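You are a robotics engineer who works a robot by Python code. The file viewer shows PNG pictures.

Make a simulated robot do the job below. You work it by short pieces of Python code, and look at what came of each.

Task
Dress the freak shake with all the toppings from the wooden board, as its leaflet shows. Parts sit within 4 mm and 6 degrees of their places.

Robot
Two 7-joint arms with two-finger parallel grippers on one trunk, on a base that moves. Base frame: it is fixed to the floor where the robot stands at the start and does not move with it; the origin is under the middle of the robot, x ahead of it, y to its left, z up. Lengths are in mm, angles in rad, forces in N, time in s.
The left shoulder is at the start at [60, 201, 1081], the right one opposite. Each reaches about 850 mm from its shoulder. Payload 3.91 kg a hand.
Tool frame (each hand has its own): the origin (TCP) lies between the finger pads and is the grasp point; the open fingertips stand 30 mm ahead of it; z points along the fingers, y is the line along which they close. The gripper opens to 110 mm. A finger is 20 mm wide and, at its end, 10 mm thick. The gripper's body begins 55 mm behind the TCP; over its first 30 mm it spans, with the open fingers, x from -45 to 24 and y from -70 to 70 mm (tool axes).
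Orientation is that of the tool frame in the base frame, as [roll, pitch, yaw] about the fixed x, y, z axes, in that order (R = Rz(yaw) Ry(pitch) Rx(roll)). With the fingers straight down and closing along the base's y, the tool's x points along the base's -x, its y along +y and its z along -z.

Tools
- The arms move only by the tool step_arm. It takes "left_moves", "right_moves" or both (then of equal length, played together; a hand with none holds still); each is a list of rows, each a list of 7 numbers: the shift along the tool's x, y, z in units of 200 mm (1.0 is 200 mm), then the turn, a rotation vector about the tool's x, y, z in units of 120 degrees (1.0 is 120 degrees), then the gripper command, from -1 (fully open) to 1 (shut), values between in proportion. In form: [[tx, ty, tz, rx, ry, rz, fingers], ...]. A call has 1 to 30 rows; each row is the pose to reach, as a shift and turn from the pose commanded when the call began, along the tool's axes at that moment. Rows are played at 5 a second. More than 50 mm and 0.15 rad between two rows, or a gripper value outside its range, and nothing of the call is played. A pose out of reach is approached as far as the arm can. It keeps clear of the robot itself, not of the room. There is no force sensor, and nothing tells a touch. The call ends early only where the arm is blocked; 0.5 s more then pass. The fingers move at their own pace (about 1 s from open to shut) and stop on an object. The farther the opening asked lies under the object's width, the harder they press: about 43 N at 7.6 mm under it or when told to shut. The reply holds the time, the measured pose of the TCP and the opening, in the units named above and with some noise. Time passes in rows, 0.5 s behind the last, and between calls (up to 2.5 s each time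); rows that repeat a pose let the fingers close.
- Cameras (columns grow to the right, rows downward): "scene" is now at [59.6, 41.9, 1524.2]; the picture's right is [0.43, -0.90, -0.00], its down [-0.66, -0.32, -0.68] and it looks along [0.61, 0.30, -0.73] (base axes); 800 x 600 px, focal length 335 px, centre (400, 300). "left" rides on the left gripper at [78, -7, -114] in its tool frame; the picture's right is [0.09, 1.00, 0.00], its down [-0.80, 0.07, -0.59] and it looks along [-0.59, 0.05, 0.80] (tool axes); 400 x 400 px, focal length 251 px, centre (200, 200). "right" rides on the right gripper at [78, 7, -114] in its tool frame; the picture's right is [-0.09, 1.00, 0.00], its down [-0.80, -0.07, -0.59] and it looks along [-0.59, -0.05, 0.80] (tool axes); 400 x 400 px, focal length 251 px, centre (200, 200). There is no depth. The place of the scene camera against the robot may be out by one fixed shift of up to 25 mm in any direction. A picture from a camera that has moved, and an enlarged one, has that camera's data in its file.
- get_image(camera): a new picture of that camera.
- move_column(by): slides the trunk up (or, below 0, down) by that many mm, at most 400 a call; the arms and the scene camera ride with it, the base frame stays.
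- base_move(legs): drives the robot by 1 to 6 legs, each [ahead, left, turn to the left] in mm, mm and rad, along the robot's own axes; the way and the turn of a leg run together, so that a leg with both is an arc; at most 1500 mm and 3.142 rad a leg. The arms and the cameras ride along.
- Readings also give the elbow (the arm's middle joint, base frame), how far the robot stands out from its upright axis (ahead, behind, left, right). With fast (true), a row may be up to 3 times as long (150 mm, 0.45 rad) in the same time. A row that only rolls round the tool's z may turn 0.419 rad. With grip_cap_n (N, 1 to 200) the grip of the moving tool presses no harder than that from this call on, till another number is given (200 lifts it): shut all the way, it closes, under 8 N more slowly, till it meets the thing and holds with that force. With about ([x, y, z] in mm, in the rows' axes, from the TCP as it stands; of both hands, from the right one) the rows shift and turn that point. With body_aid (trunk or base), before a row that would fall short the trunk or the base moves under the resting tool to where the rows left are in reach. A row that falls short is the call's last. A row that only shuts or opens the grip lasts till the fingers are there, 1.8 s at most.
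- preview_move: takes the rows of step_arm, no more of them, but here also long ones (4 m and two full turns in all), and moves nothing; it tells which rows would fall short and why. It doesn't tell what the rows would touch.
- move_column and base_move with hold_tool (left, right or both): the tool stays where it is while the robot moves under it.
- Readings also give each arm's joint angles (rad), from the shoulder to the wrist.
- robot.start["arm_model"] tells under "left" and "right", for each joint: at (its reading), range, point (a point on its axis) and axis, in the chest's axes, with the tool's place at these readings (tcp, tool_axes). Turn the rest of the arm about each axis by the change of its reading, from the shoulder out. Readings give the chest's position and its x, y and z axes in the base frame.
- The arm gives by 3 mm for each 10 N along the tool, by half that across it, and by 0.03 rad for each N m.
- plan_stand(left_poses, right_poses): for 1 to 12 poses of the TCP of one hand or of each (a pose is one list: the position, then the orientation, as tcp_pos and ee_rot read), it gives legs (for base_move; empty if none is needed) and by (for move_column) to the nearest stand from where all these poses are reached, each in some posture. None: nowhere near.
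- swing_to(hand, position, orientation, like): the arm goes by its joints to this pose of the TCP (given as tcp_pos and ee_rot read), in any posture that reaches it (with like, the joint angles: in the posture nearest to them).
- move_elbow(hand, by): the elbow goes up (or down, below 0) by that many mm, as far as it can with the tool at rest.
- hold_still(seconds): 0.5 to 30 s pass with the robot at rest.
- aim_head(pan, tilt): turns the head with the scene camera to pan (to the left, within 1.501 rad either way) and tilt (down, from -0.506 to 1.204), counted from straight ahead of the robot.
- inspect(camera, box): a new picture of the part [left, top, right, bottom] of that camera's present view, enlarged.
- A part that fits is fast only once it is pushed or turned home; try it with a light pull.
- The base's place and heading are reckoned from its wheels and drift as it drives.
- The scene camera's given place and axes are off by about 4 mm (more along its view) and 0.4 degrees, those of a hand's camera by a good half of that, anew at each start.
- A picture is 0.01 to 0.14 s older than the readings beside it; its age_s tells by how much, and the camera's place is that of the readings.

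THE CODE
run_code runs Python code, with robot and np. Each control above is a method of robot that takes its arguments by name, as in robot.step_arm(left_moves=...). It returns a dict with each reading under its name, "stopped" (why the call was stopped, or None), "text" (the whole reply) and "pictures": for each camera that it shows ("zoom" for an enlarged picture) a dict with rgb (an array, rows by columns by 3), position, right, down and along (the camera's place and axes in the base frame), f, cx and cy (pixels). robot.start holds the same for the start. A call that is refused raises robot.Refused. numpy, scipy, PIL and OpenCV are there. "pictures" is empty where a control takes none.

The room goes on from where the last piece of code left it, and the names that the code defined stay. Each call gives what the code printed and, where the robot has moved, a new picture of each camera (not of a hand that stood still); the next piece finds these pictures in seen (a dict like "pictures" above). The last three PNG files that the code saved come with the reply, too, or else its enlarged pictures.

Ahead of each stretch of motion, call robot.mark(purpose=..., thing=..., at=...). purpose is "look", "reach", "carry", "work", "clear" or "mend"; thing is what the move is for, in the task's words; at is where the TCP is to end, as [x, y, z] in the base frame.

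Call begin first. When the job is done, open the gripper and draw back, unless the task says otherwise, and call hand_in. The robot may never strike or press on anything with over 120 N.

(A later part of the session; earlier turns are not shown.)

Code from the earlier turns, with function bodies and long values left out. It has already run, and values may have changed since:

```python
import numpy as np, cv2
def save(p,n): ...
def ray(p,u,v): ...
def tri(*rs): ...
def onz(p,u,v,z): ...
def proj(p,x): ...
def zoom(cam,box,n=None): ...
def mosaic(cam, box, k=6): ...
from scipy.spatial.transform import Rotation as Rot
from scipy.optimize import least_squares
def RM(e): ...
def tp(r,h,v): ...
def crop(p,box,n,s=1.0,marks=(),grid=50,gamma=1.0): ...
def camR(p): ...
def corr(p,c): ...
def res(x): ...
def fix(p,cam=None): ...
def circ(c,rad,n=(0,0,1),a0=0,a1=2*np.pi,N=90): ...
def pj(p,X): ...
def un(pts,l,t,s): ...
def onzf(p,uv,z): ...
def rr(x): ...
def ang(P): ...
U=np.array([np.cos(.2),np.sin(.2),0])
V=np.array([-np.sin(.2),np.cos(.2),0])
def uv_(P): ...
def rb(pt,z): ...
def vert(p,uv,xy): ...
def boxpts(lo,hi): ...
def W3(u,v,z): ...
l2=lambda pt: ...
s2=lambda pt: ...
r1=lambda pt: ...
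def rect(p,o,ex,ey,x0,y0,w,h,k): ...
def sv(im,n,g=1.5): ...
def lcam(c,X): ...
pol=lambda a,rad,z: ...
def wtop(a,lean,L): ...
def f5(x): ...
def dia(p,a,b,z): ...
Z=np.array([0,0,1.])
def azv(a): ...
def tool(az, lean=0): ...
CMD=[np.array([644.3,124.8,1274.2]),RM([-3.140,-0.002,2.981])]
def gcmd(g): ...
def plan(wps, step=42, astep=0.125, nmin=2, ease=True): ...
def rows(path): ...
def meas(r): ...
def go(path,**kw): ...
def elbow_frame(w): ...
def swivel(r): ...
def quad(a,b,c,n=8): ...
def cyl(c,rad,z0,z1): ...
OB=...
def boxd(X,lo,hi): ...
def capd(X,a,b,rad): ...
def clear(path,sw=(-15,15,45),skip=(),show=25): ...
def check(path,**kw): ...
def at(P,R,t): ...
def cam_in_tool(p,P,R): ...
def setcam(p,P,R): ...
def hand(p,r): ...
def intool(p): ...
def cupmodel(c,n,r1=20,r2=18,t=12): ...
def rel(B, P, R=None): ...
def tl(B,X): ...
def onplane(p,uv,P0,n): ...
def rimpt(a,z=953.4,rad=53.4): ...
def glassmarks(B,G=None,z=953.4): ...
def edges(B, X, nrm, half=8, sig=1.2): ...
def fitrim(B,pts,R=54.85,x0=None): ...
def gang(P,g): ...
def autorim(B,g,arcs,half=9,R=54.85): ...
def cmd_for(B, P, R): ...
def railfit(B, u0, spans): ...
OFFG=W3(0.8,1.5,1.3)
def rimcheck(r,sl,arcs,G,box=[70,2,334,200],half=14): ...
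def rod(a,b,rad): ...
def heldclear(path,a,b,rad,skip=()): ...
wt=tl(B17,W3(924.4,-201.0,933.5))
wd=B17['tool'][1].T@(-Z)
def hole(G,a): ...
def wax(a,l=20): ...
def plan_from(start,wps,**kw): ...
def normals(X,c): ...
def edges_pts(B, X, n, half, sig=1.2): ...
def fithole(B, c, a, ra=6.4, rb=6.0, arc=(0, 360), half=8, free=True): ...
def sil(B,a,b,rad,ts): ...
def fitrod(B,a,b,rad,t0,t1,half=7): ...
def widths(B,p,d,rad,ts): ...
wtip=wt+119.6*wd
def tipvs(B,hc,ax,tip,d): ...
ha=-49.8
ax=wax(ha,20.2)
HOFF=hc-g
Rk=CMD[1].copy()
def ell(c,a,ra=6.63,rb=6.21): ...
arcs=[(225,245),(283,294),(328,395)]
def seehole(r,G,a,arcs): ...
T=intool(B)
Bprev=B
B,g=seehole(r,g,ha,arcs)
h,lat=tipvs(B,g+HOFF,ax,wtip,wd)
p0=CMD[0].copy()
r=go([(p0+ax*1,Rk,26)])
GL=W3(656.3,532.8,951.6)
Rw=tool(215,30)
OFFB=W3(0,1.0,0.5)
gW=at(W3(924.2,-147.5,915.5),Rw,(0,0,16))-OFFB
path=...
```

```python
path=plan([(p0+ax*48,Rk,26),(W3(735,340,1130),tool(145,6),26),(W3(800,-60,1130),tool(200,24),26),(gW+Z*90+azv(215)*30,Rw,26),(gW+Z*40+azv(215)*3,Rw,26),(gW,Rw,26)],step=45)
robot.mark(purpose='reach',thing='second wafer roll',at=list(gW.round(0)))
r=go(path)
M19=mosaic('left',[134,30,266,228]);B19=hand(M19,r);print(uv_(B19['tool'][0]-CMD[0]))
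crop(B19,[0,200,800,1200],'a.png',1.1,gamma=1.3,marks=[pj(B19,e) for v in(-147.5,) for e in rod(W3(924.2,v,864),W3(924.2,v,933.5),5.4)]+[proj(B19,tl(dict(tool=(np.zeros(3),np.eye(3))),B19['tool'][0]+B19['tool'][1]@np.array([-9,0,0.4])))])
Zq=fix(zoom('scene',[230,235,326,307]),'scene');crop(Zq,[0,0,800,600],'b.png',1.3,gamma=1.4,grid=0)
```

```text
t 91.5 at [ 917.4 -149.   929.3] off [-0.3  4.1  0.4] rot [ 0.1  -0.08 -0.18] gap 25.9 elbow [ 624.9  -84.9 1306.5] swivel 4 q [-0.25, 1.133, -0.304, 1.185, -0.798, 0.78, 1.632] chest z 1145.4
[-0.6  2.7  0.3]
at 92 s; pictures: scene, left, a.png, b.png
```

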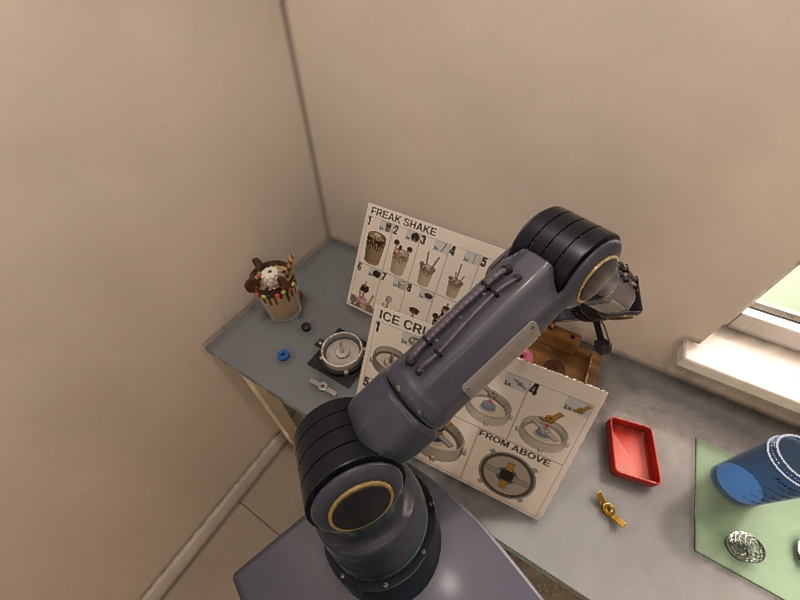

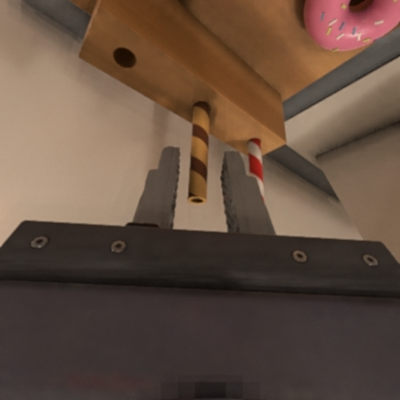

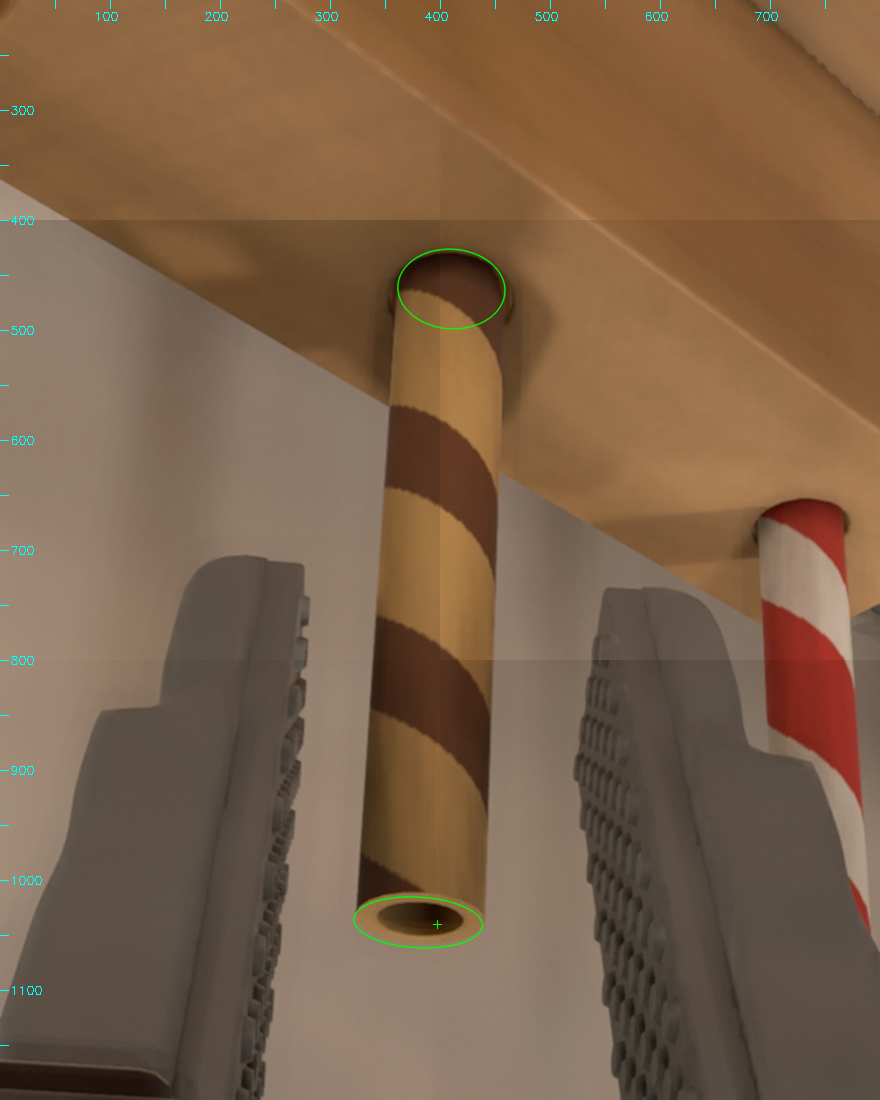

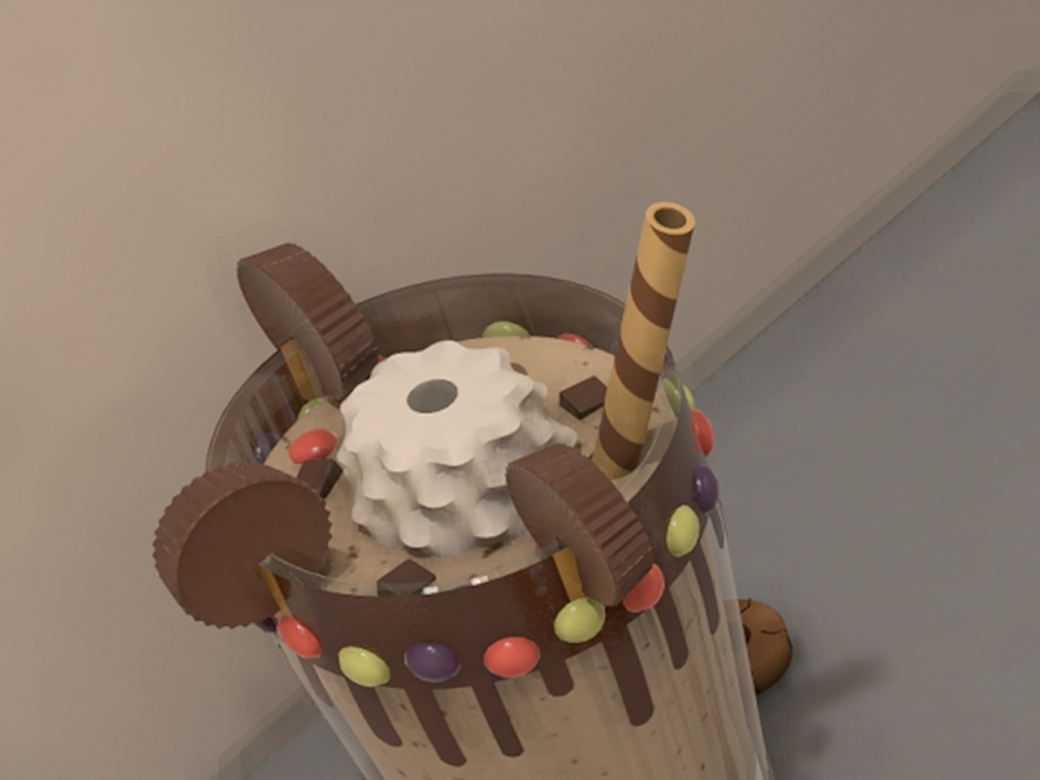

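```python
r=go([(CMD[0].copy(),CMD[1].copy(),0)],grip_cap_n=12)
M20=mosaic('left',[167,30,233,228]);B20=hand(M20,r);T20=intool(M20)
wd=B20['tool'][1].T@(-Z);wt=tl(B20,W3(924.2,-147.5,933.5));wt[1]=0;print(wt,wd)
crop(T20,[0,350,400,1150],'a.png',1.6,gamma=1.3,marks=[pj(T20,e) for e in rod(wt,wt+69.5*wd,5.4)])
del OB['w1']
ha=30.2;ax=wax(ha,20.2)
def rodpose(ax,wd,camaz):
    # tool whose held rod (direction wd in the tool) points down along ax, its camera side toward camaz
    a=-ax;s=azv(camaz);s=s-a*(s@a);s/=np.linalg.norm(s);xt=np.array([1.,0,0]);st=xt-wd*(xt@wd);st/=np.linalg.norm(st)
    return np.array([a,s,np.cross(a,s)]).T@np.array([wd,st,np.cross(wd,st)])
for camaz in(210,220,230):
    Rp=rodpose(ax,wd,camaz);wtip=wt+119.6*wd;tgt=at(hole(GL,ha),Rp,wtip)-OFFG;g0=CMD[0].copy()
    lift=[(g0+Z*k,Rw,0) for k in(10,27,50,76)]
    path=lift+plan_from(lift[-1],[(W3(875,-160,1100),Rw,0),(W3(790,-10,1190),tool(215,26),0),(W3(720,380,1180),Rp,0),(tgt+ax*55+Z*35-V*25,Rp,0),(tgt+ax*55,Rp,0)],step=44,ease=False)+[(tgt+ax*k,Rp,0) for k in(38,26,20)]
    print(camaz);check(path+[(tgt-ax*41,Rp,0)],show=30);heldclear(path[3:],wt,wtip,5.5)
```

```text
t 93.8 at [ 918.5 -150.   930.8] off [0.9 3.1 1.9] rot [0.1  0.09 0.01] gap 9.9 elbow [ 624.   -86.6 1304.7] swivel 4 q [-0.25, 1.133, -0.302, 1.182, -0.796, 0.785, 1.627] chest z 1145.4
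[-7.651  0.     0.303] [0.499 0.001 0.867]
210
rows 30 wrist reach 641 {'wallL/body': (5.8, 25), 'wallL/wrist': (29.2, 25), 'glass/finger': (22.7, 29), 'cupL/finger': (25.4, 29)}
every row is in reach
held {'block': (19.4, 0), 'wafR': (23.8, 20), 'glass': (9.4, 24), 'cupL': (25.1, 25)}
220
rows 30 wrist reach 634 {'wallL/body': (13.6, 25), 'glass/finger': (21.5, 29), 'cupL/finger': (23.8, 29)}
every row is in reach
held {'block': (19.4, 0), 'wafR': (23.8, 20), 'glass': (9.4, 24), 'cupL': (25.1, 25)}
230
rows 30 wrist reach 630 {'wallL/body': (22.6, 25), 'glass/finger': (20.2, 29), 'cupL/finger': (22.7, 29)}
every row is in reach
held {'block': (19.4, 0), 'wafR': (23.8, 20), 'glass': (9.4, 24), 'cupL': (25.1, 25)}
at 94 s; pictures: scene, left, a.png
```

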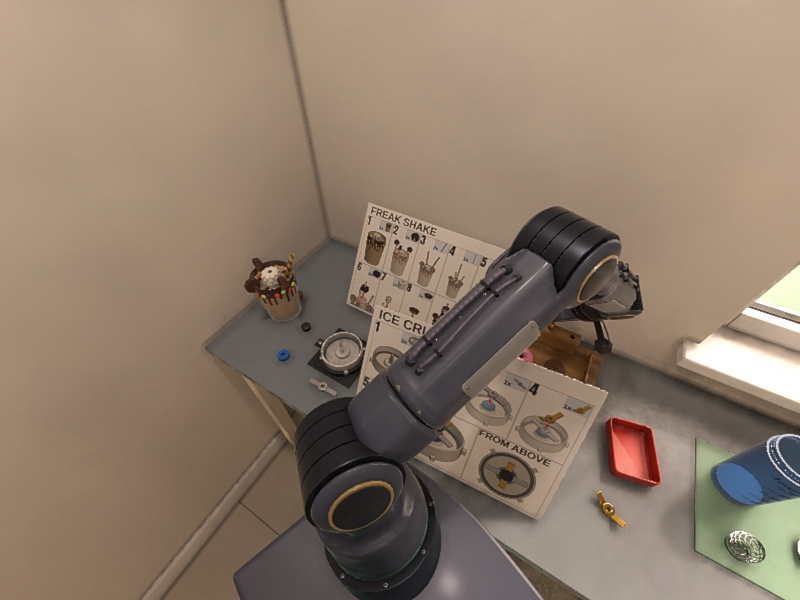

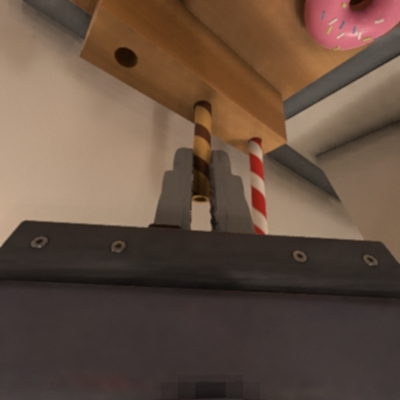

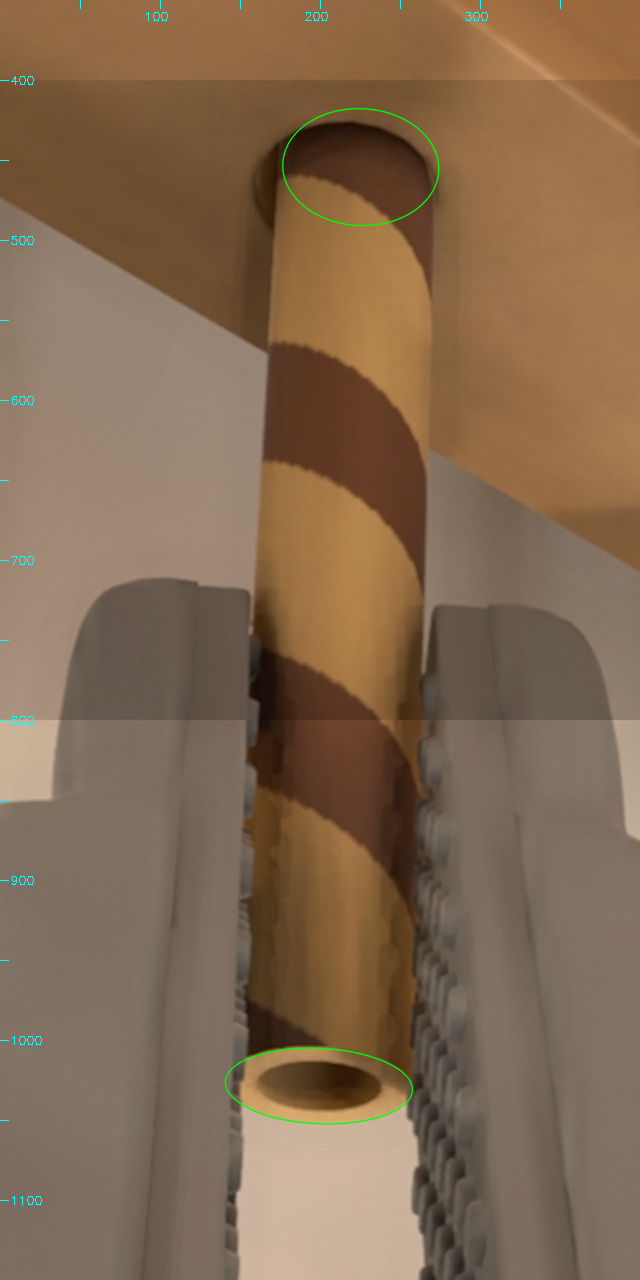

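```python
wd=Rot.from_rotvec([0,np.radians(-0.8),0]).apply(wd);print(wd)
Rp=rodpose(ax,wd,240);wtip=wt+119.6*wd;tgt=at(hole(GL,ha),Rp,wtip)-OFFG
path=lift+plan_from(lift[-1],[(W3(875,-160,1100),Rw,0),(W3(790,-10,1190),tool(222,26),0),(W3(720,380,1185),Rp,0),(tgt+ax*55+Z*45-V*25,Rp,0),(tgt+ax*55,Rp,0)],step=45,ease=False)+[(tgt+ax*k,Rp,0) for k in(38,26,20)]
check(path,show=35);heldclear(path[3:],wt,wtip,5.5)
robot.mark(purpose='carry',thing='second wafer roll into its hole in the shake',at=list((tgt-ax*41).round(0)))
r=go(path)
M21=mosaic('left',[70,2,334,266]);B21=hand(M21,r);print('tool vs cmd',uv_(B21['tool'][0]-CMD[0]));T21=intool(M21)
crop(B21,[200,0,1400,1300],'a.png',1,gamma=1.4,marks=[pj(B21,circ(GL,54.85)),pj(B21,ell(hole(GL,ha),ha))]+[pj(T21,e) for e in rod(wt,wtip,5.4)])
```

```text
[0.487 0.001 0.873]
rows 28 wrist reach 634 {'wallL/body': (31.7, 24), 'straw/finger': (30.5, 3), 'straw/body': (31.2, 0)}
every row is in reach
held {'block': (19.4, 0), 'glass': (9.4, 23), 'cupL': (25.1, 24)}
t 100.8 at [ 722.7  569.1 1063. ] off [-0.3  2.7  0.6] rot [ 0.09  0.01 -0.09] gap 9.9 elbow [ 567.   252.2 1298.7] swivel -20 q [1.019, 0.78, -0.588, 0.648, 0.148, 1.246, 0.061] chest z 1146.0
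tool vs cmd [0.2 1.7 0.5]
at 101 s; pictures: scene, left, a.png
```

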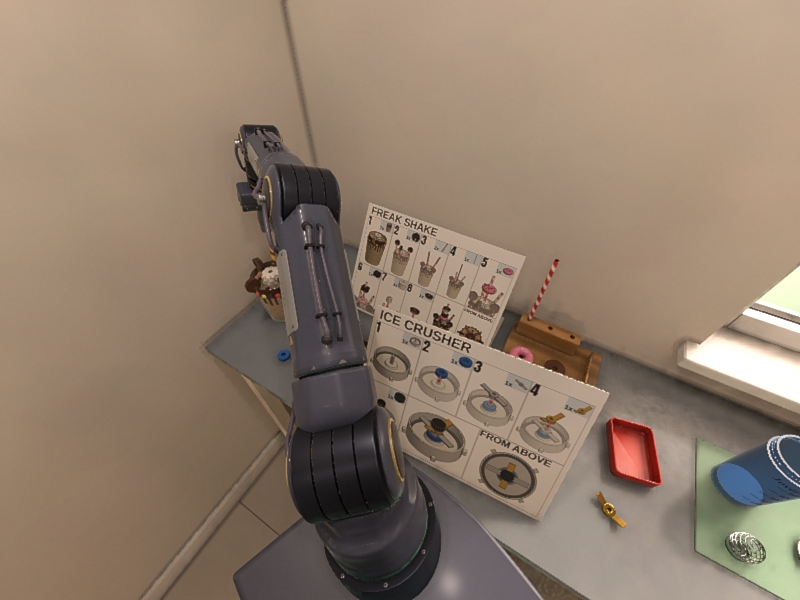

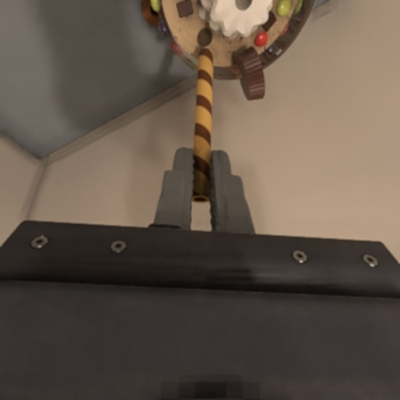

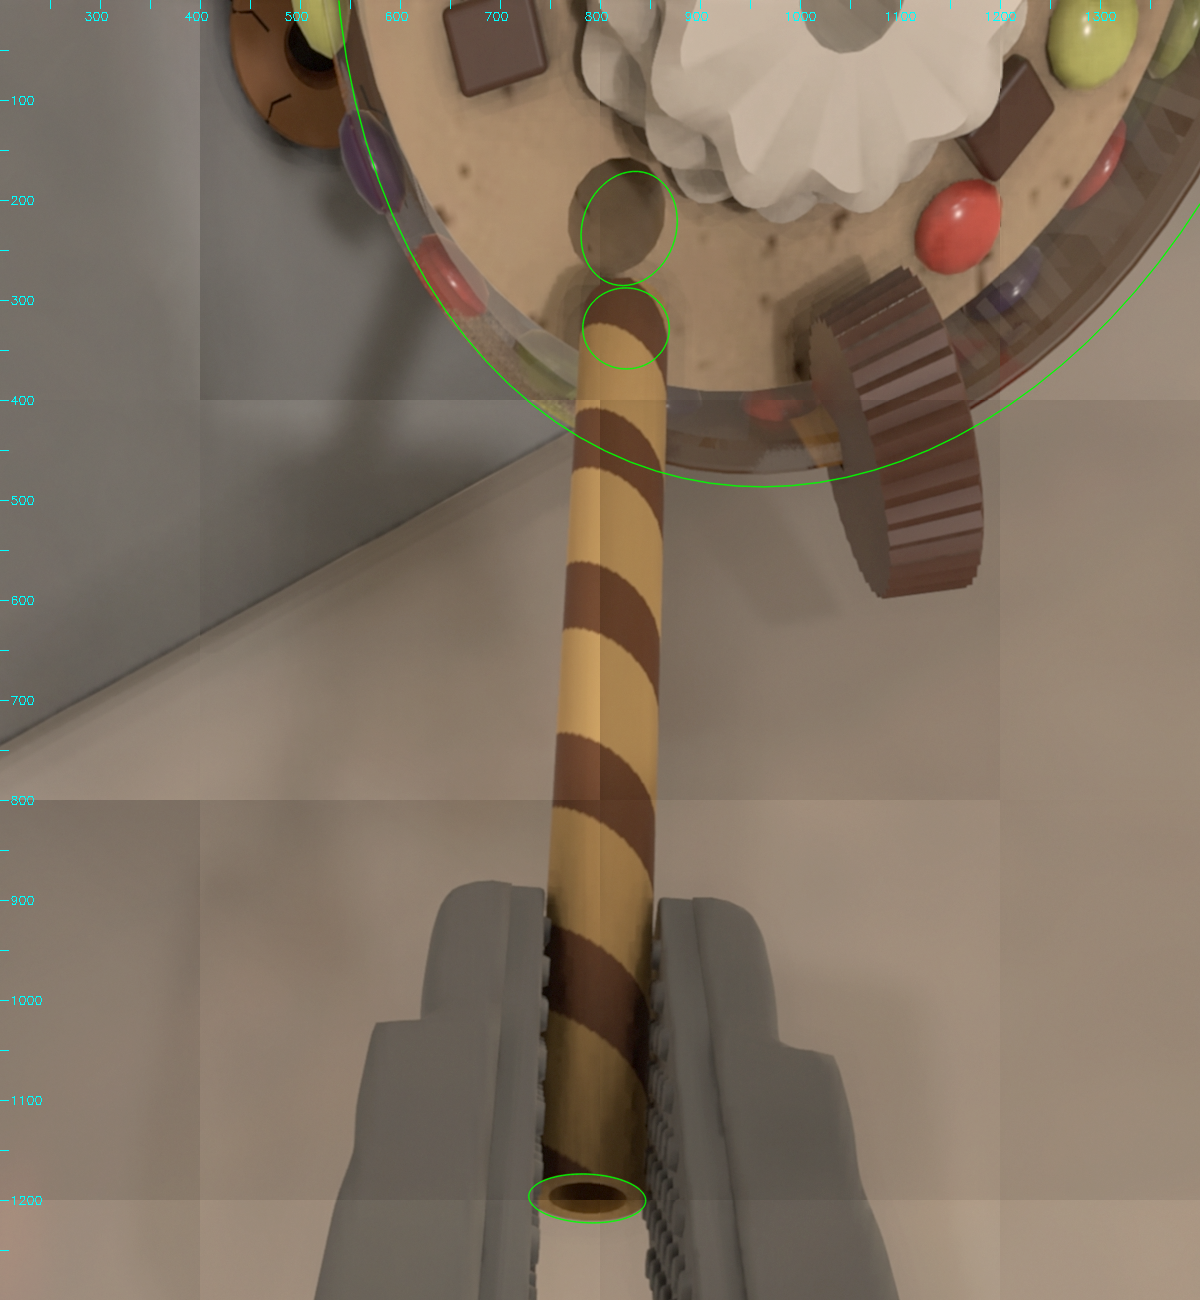

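```python
def fittip(T,top,d,L,rad,half=14):
    for it in range(3):
        c=top+L*d;X=pj(T,circ(c,rad,d,N=120));cc=proj(T,c);n=normals(X,cc);k=n[:,1]<-0.25
        E=edges_pts(T,X[k],n[k],half if it==0 else 4,sig=1.0)
        def f(y):
            dd=d+np.r_[y,0];dd/=np.linalg.norm(dd);c=top+L*dd;return [np.linalg.norm(onplane(T,e[:2],c,dd)-c)-rad for e in E]
        s=least_squares(f,[0,0],loss='cauchy',f_scale=.12);d=d+np.r_[s.x,0];d/=np.linalg.norm(d)
    print('tip',top+L*d,np.degrees(np.arctan2(d[0],d[2])).round(2),np.median(abs(s.fun)).round(3));return d
wd0=Rot.from_rotvec([0,np.radians(0.75),0]).apply(wd);wd0[1]=-0.002
wd=fittip(T21,wt,wd0,119.6,5.4,half=4);wtip=wt+119.6*wd
arcs=[(20,34),(53,68),(102,150),(-25,-15)]
g=autorim(B21,GL+2.2*azv(280),arcs,half=12)
hc,hr,e=fithole(B21,hole(g,ha)+0.5*azv(ha),ha,6.63,6.21);print('hole',uv_(hc),gang(hc,g),hr,e)
h,lat=tipvs(B21,hc,ax,wtip,wd)
c=proj(T21,wtip);crop(B21,[c[0]-300,0,c[0]+530,c[1]+200],'a.png',1.8,gamma=1.5,marks=[pj(B21,ell(hc,ha)),pj(T21,circ(wtip,5.4,wd)),pj(B21,circ(g,54.85)),pj(B21,circ(g+10.5*Z,5.8))])
```

```text
tip [ 51.728  -0.163 104.121] 29.77 0.035
rim [657.  530.7 951.2] n 57 mad 0.036
hole [686.9 548.1 933.5] (30.3, 34.6) [6.64 6.23] 0.03
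tip: along 19.51 off (u,v,z) [-1.44  0.85  0.3 ] | 1.7 tilt deg 0.67
at 101 s; pictures: a.png
```

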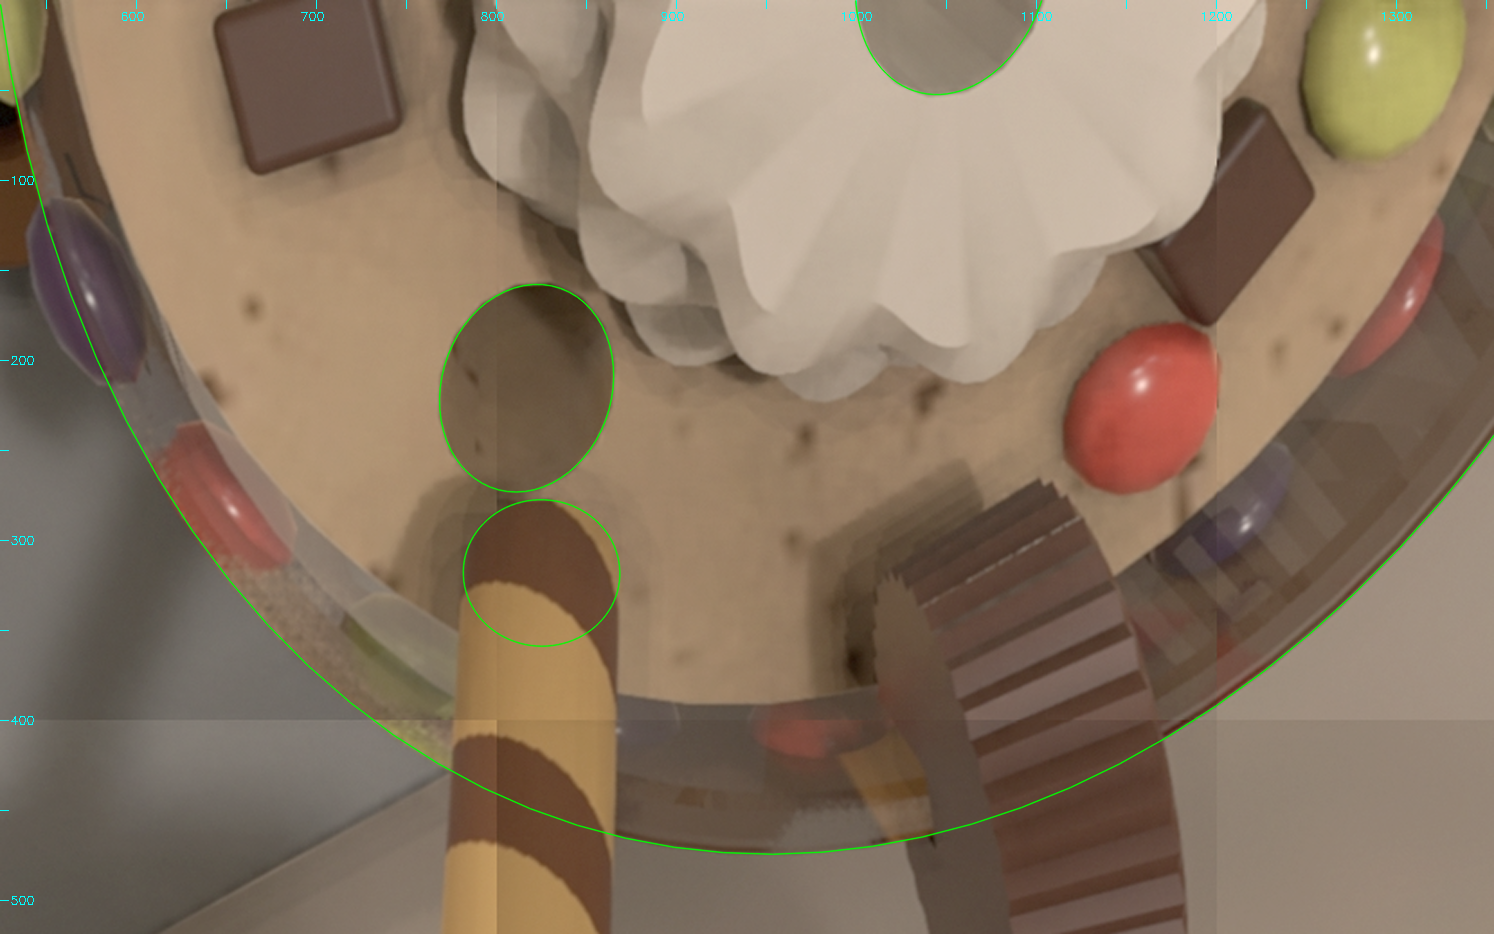

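```python
HOFF=hc-g
def align(B,tip,d,target,ax):
    # command that puts the held tip on target with the held direction d along -ax
    P,R=B['tool'];a=R@d;w=np.cross(a,-ax);Rn=Rot.from_rotvec(w).as_matrix()@R
    return cmd_for(B,target-Rn@tip,Rn)
def seehole(r,G,a,arcs,box=[70,2,334,134]): B=hand(mosaic('left',box),r);g=autorim(B,G,arcs,half=16);return B,g
p1,Rk=align(B21,wtip,wd,hc+ax*6,ax)
r=go([(p1+ax*8-0*lat,Rk,0),(p1+ax*3,Rk,0),(p1,Rk,0)])
arcs=[(20,34),(56,68),(106,155),(-25,-15)]
B,g=seehole(r,g,ha,arcs);h,lat=tipvs(B,g+HOFF,ax,wtip,wd)
if np.linalg.norm(lat)<1.0:
    p0=CMD[0]-lat*.85
    r=go([(p0-ax*(h-k),Rk,0) for k in(3.5,0.7,-2)])
    B,g=seehole(r,g,ha,arcs);h,lat=tipvs(B,g+HOFF,ax,wtip,wd)
T=intool(B);c=proj(T,wtip);crop(B,[c[0]-130,c[1]-130,c[0]+130,c[1]+110],'a.png',4,gamma=1.5,marks=[pj(B,ell(g+HOFF,ha)),pj(T,circ(wtip,5.4,wd))])
```

```text
t 101.8 at [ 720.   563.8 1051.4] off [-0.2  1.9  1.8] rot [-0.07  0.1  -0.2 ] gap 9.9 elbow [ 568.4  247.1 1308.6] swivel -18 q [0.991, 0.763, -0.597, 0.735, 0.136, 1.173, 0.068] chest z 1146.0
rim [656.7 530.  952.1] n 58 mad 0.023
tip: along 6.76 off (u,v,z) [-0.01 -0.07  0.01] | 0.07 tilt deg 0.07
t 102.6 at [ 717.7  562.4 1042.8] off [0.2 2.  1.4] rot [-0.07  0.1  -0.2 ] gap 9.9 elbow [ 567.4  243.5 1309.4] swivel -18 q [0.988, 0.759, -0.597, 0.77, 0.136, 1.143, 0.066] chest z 1146.0
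rim [657.5 531.3 951.4] n 58 mad 0.023
tip: along -1.95 off (u,v,z) [-0.46 -0.18  0.18] | 0.53 tilt deg 0.03
at 103 s; pictures: scene, left, a.png
```

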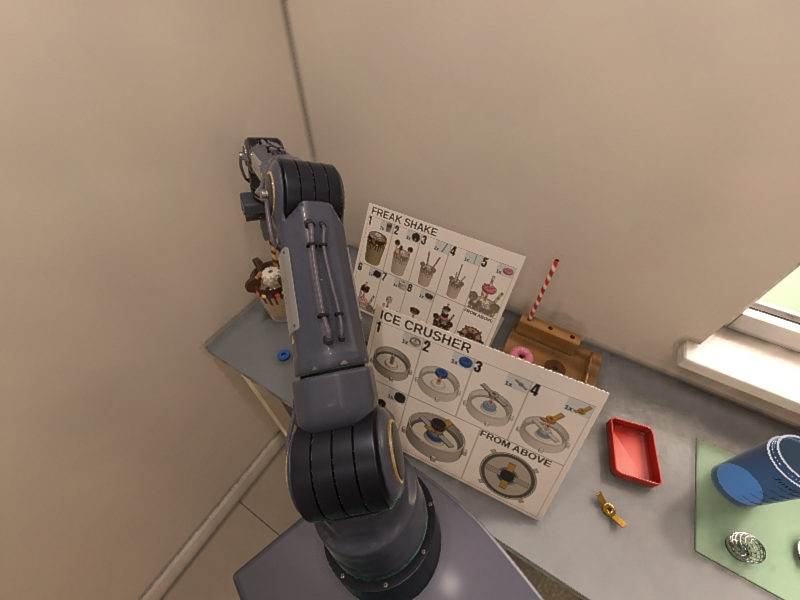

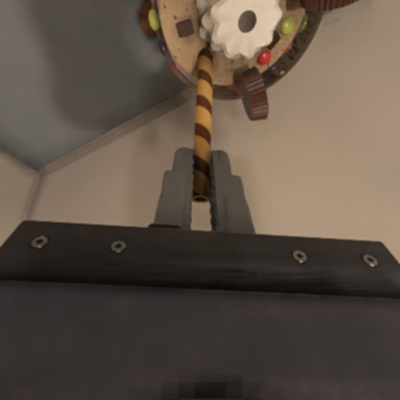

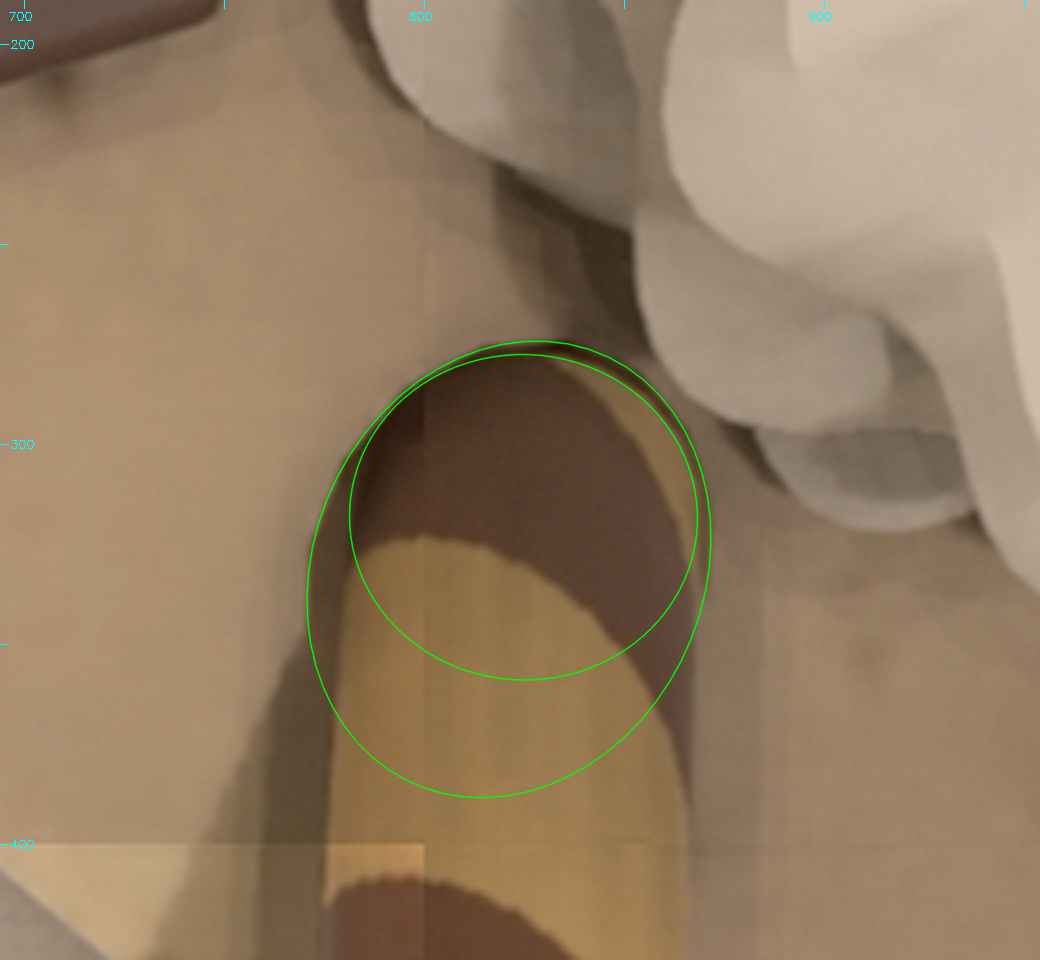

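```python
p0=CMD[0]-lat*.7
r=go([(p0-ax*(h-k),Rk,0) for k in(-7,-15,-24,-32,-38,-41,-42.7)])
arcs=[(10,30),(118,150),(-25,-10),(190,230)]
B,g=seehole(r,g,ha,arcs,[70,2,334,200]);h,lat=tipvs(B,g+HOFF,ax,wtip,wd);T=intool(B)
crop(B,[400,0,1600,1200],'a.png',1,gamma=1.5,marks=[pj(B,ell(g+HOFF,ha)),pj(B,circ(g,54.85))]+sil(T,wt,wtip,5.4,[0,80]))
```

```text
t 104.2 at [ 705.7  555.  1007.6] off [-0.   1.5  4.6] rot [-0.13 -0.06 -0.23] gap 9.9 elbow [ 567.3  244.  1310.2] swivel -17 q [0.974, 0.757, -0.593, 0.901, 0.134, 1.014, 0.063] chest z 1146.1
rim [656.5 530.9 950.9] n 46 mad 0.013
tip: along -39.49 off (u,v,z) [-0.05 -1.04  0.21] | 1.06 tilt deg 0.13
at 105 s; pictures: scene, left, a.png
```

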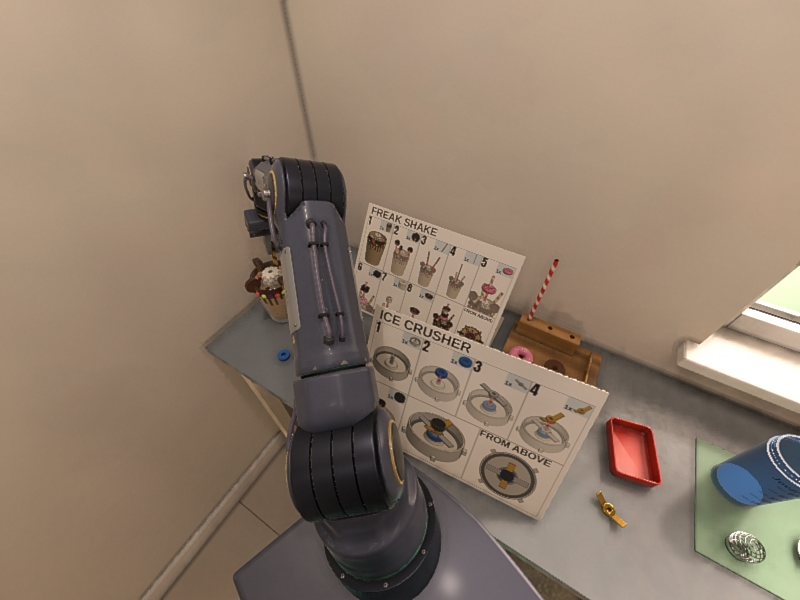

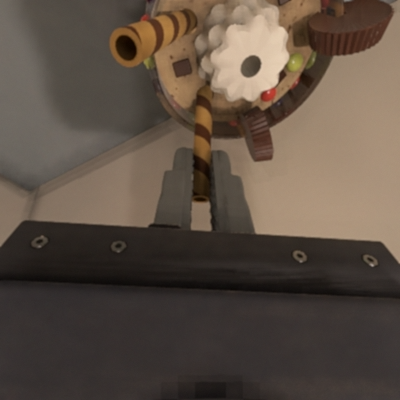

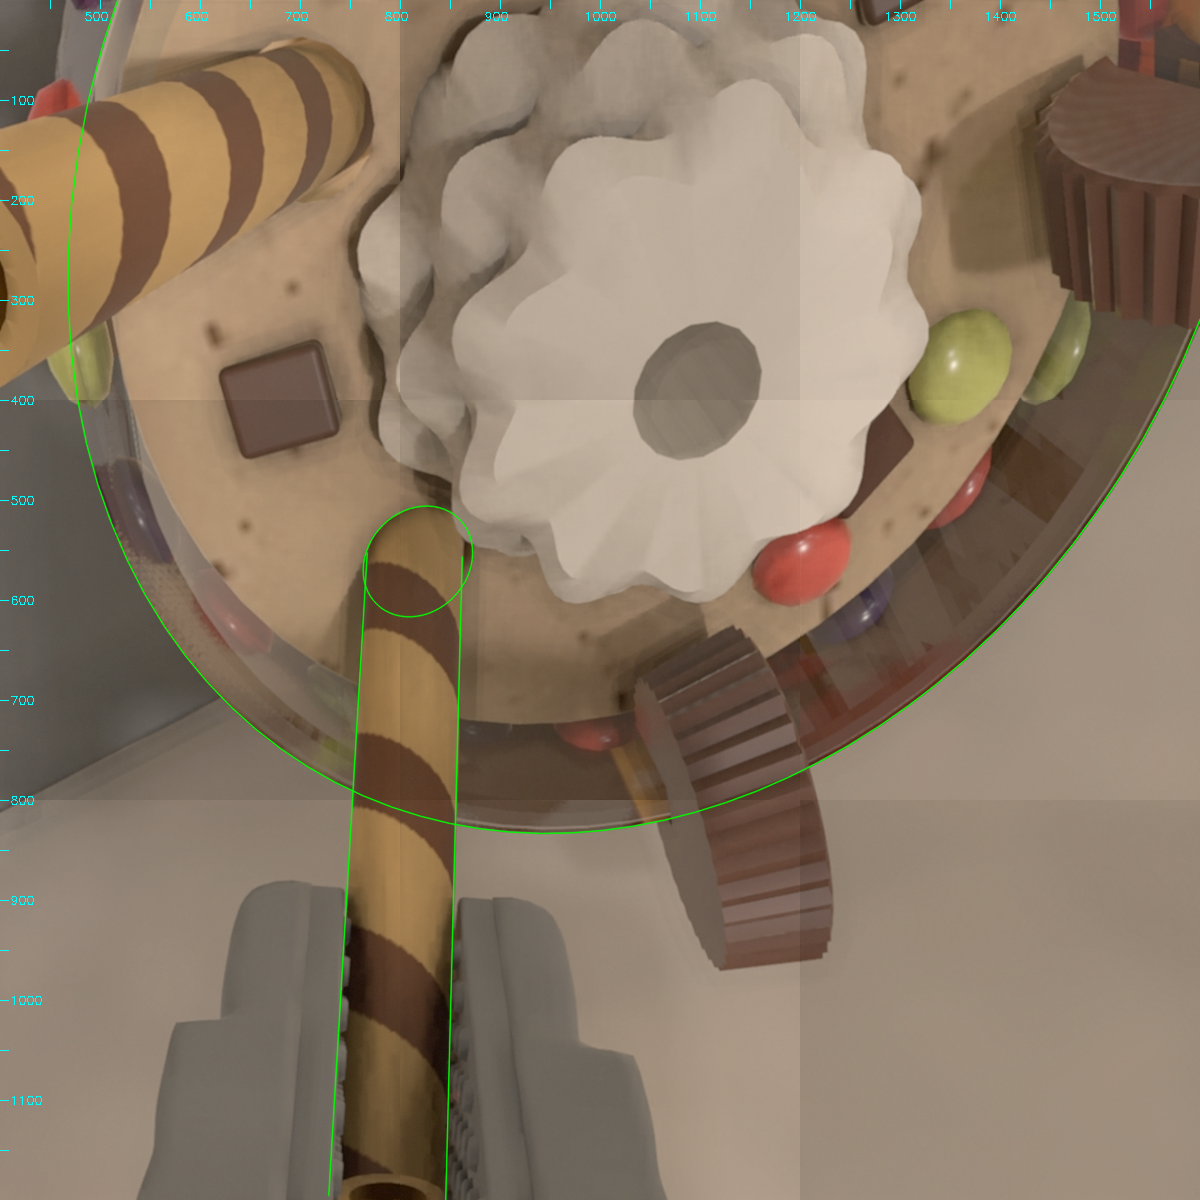

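```python
p0=CMD[0].copy()
robot.mark(purpose='clear',thing='second wafer roll',at=list((p0+ax*50).round(0)))
r=go([(p0+ax*2.5,Rk,26)])
OB['wafL']=np.vstack([circ(hole(GL,ha)+wax(ha,21)*k,5.5,wax(ha),N=10) for k in range(0,82,4)])
Rs=tool(190,12);OFFB=W3(0,1.2,0.5)
gS=at(W3(925,-91.8,1052),Rs,(0,0,16))-OFFB
path=plan([(p0+ax*25+Z*25,Rk,26),(W3(730,400,1130),tool(235,12),26),(W3(850,0,1170),tool(200,12),26),(gS+Z*70-U*12,Rs,26),(gS+Z*42,Rs,26)],step=45)
check(path+[(gS,Rs,26)],show=35)
robot.mark(purpose='reach',thing='straw',at=list(gS.round(0)))
r=go(path)
M22=mosaic('left',[167,2,233,200]);B22=hand(M22,r);print(uv_(B22['tool'][0]-CMD[0]))
crop(B22,[0,0,400,1200],'a.png',1.2,gamma=1.3,marks=[pj(B22,e) for e in rod(W3(925,-91.8,864),W3(925,-91.8,1072),4.9)])
Zq=fix(zoom('scene',[230,230,326,302]),'scene');crop(Zq,[0,0,800,600],'b.png',1.3,gamma=1.4,grid=0)
```

```text
t 105.7 at [ 704.4  555.4 1006.8] off [-2.1  1.5  1.4] rot [-0.02 -0.06 -0.23] gap 25.9 elbow [ 567.1  243.7 1310.7] swivel -17 q [0.972, 0.756, -0.593, 0.908, 0.133, 1.012, 0.063] chest z 1145.9
rows 21 wrist reach 598 {'leaf/finger': (32.3, 20), 'straw/finger': (6.6, 20), 'glass/finger': (31.3, 0), 'cupL/finger': (24.2, 0), 'wafL/finger': (6.7, 0)}
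every row is in reach
t 110.6 at [ 919.5  -92.8 1108.6] off [-2.2  0.8 -0.6] rot [ 0.01 -0.03  0.16] gap 25.9 elbow [ 595.2   13.  1384.5] swivel 13 q [-0.108, 0.768, -0.192, 1.038, -0.34, 1.161, 0.59] chest z 1144.9
[-2.1  0.7 -0.2]
at 111 s; pictures: scene, left, a.png, b.png
```

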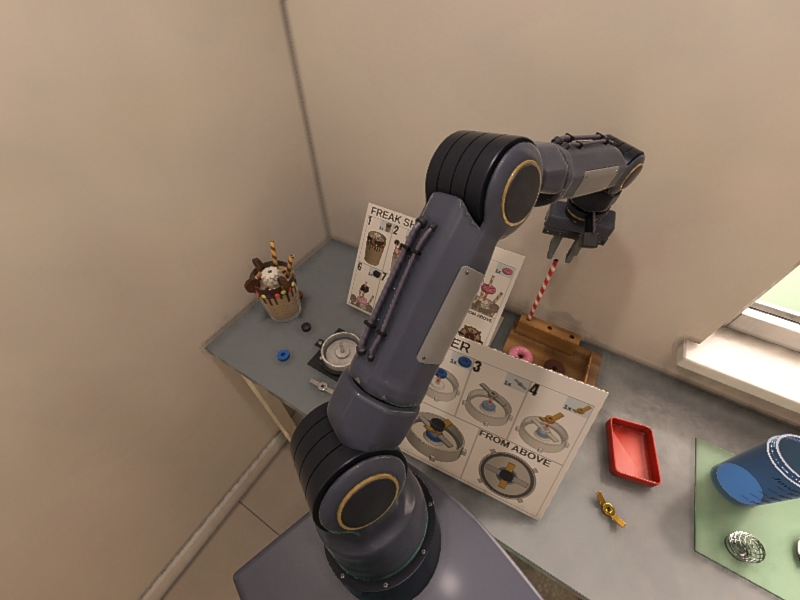

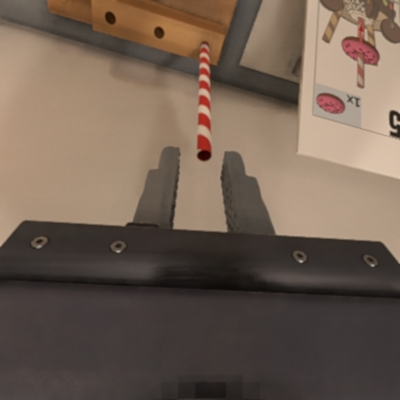

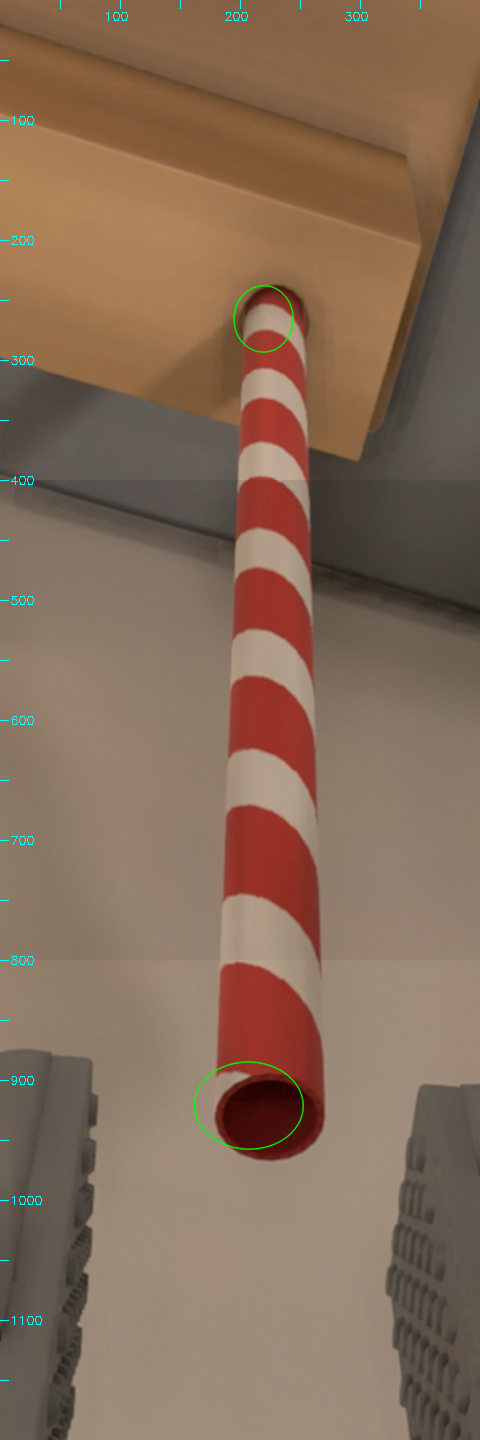

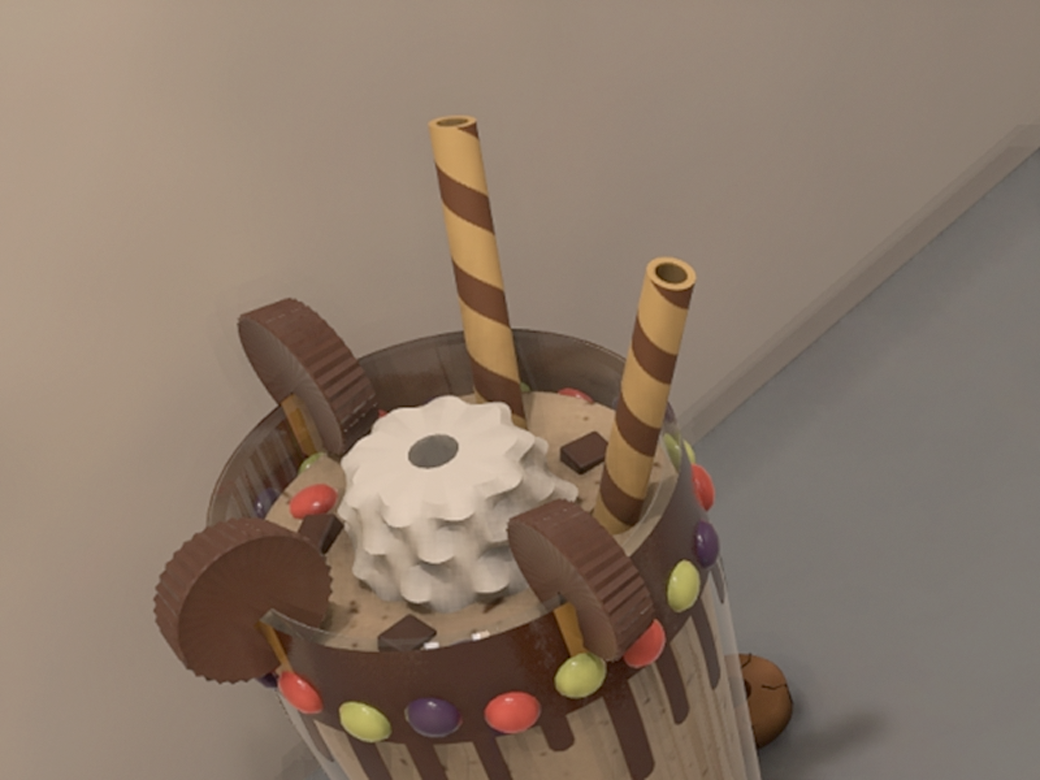

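```python
def fitcirc(B,c,rad,arc=(0,360),half=8,free=False,n=Z,sig=1.2):
    # level circle at c's height
    x=np.r_[c[:2],rad]
    for it in range(2):
        C=np.r_[x[:2],c[2]];X=pj(B,[C+x[2]*azv(a) for a in np.arange(*arc,3)]);E=edges_pts(B,X,normals(X,proj(B,C)),half,sig);Q=np.array([onzf(B,e[:2],c[2]) for e in E])
        s=least_squares(lambda y:np.r_[np.linalg.norm(Q[:,:2]-y[:2],axis=1)-y[2],(y[2]-rad)*(0.01 if free else 30)],x,loss='cauchy',f_scale=.12);x=s.x;half=4
    return np.r_[x[:2],c[2]],round(x[2],2),np.median(abs(s.fun)).round(3)
st=onzf(B22,(225,930),1072);sb=onzf(B22,(229,266),864);print(uv_(st),uv_(sb),fitcirc(B22,st,4.9,free=True,half=3))
Zq=fix(zoom('scene',[510,210,610,285]),'scene');crop(Zq,[0,0,800,600],'b.png',1.3,gamma=1.4,marks=[proj(Zq,st)]+[proj(Zq,B22['tool'][0]+B22['tool'][1]@np.array([9.6,y,29.7])) for y in(-14.2,14.2)])
gS=rel(B22,at(st-Z*20,Rs,(0,0,16)))
r=go(plan([(gS,Rs,24)],step=22));r=go([(gS,Rs,0)],grip_cap_n=12)
M23=mosaic('left',[167,35,233,233]);B23=hand(M23,r);T23=intool(M23);print(uv_(B23['tool'][0]))
crop(B23,[0,0,400,1200],'a.png',1.2,gamma=1.3,marks=[pj(B23,e) for e in rod(sb,st,4.9)])
```

```text
[ 925.5  -89.7 1072. ] [924.5 -90.  864. ] (array([ 925.102,   96.084, 1072.   ]), np.float64(4.88), np.float64(0.032))
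t 111.9 at [ 922.8  -88.6 1068.2] off [-1.6  2.4  0.3] rot [-0.06  0.14  0.16] gap 25.9 elbow [ 607.2   11.8 1373. ] swivel 12 q [-0.08, 0.812, -0.199, 1.084, -0.34, 1.068, 0.595] chest z 1144.9
t 113.7 at [ 922.7  -88.7 1068.4] off [-1.7  2.3  0.5] rot [ 0.1  -0.2   0.05] gap 9.2 elbow [ 605.1   12.3 1372.1] swivel 12 q [-0.082, 0.808, -0.199, 1.093, -0.342, 1.058, 0.599] chest z 1144.9
[ 923.3  -89.4 1068.5]
at 114 s; pictures: scene, left, b.png, a.png
```

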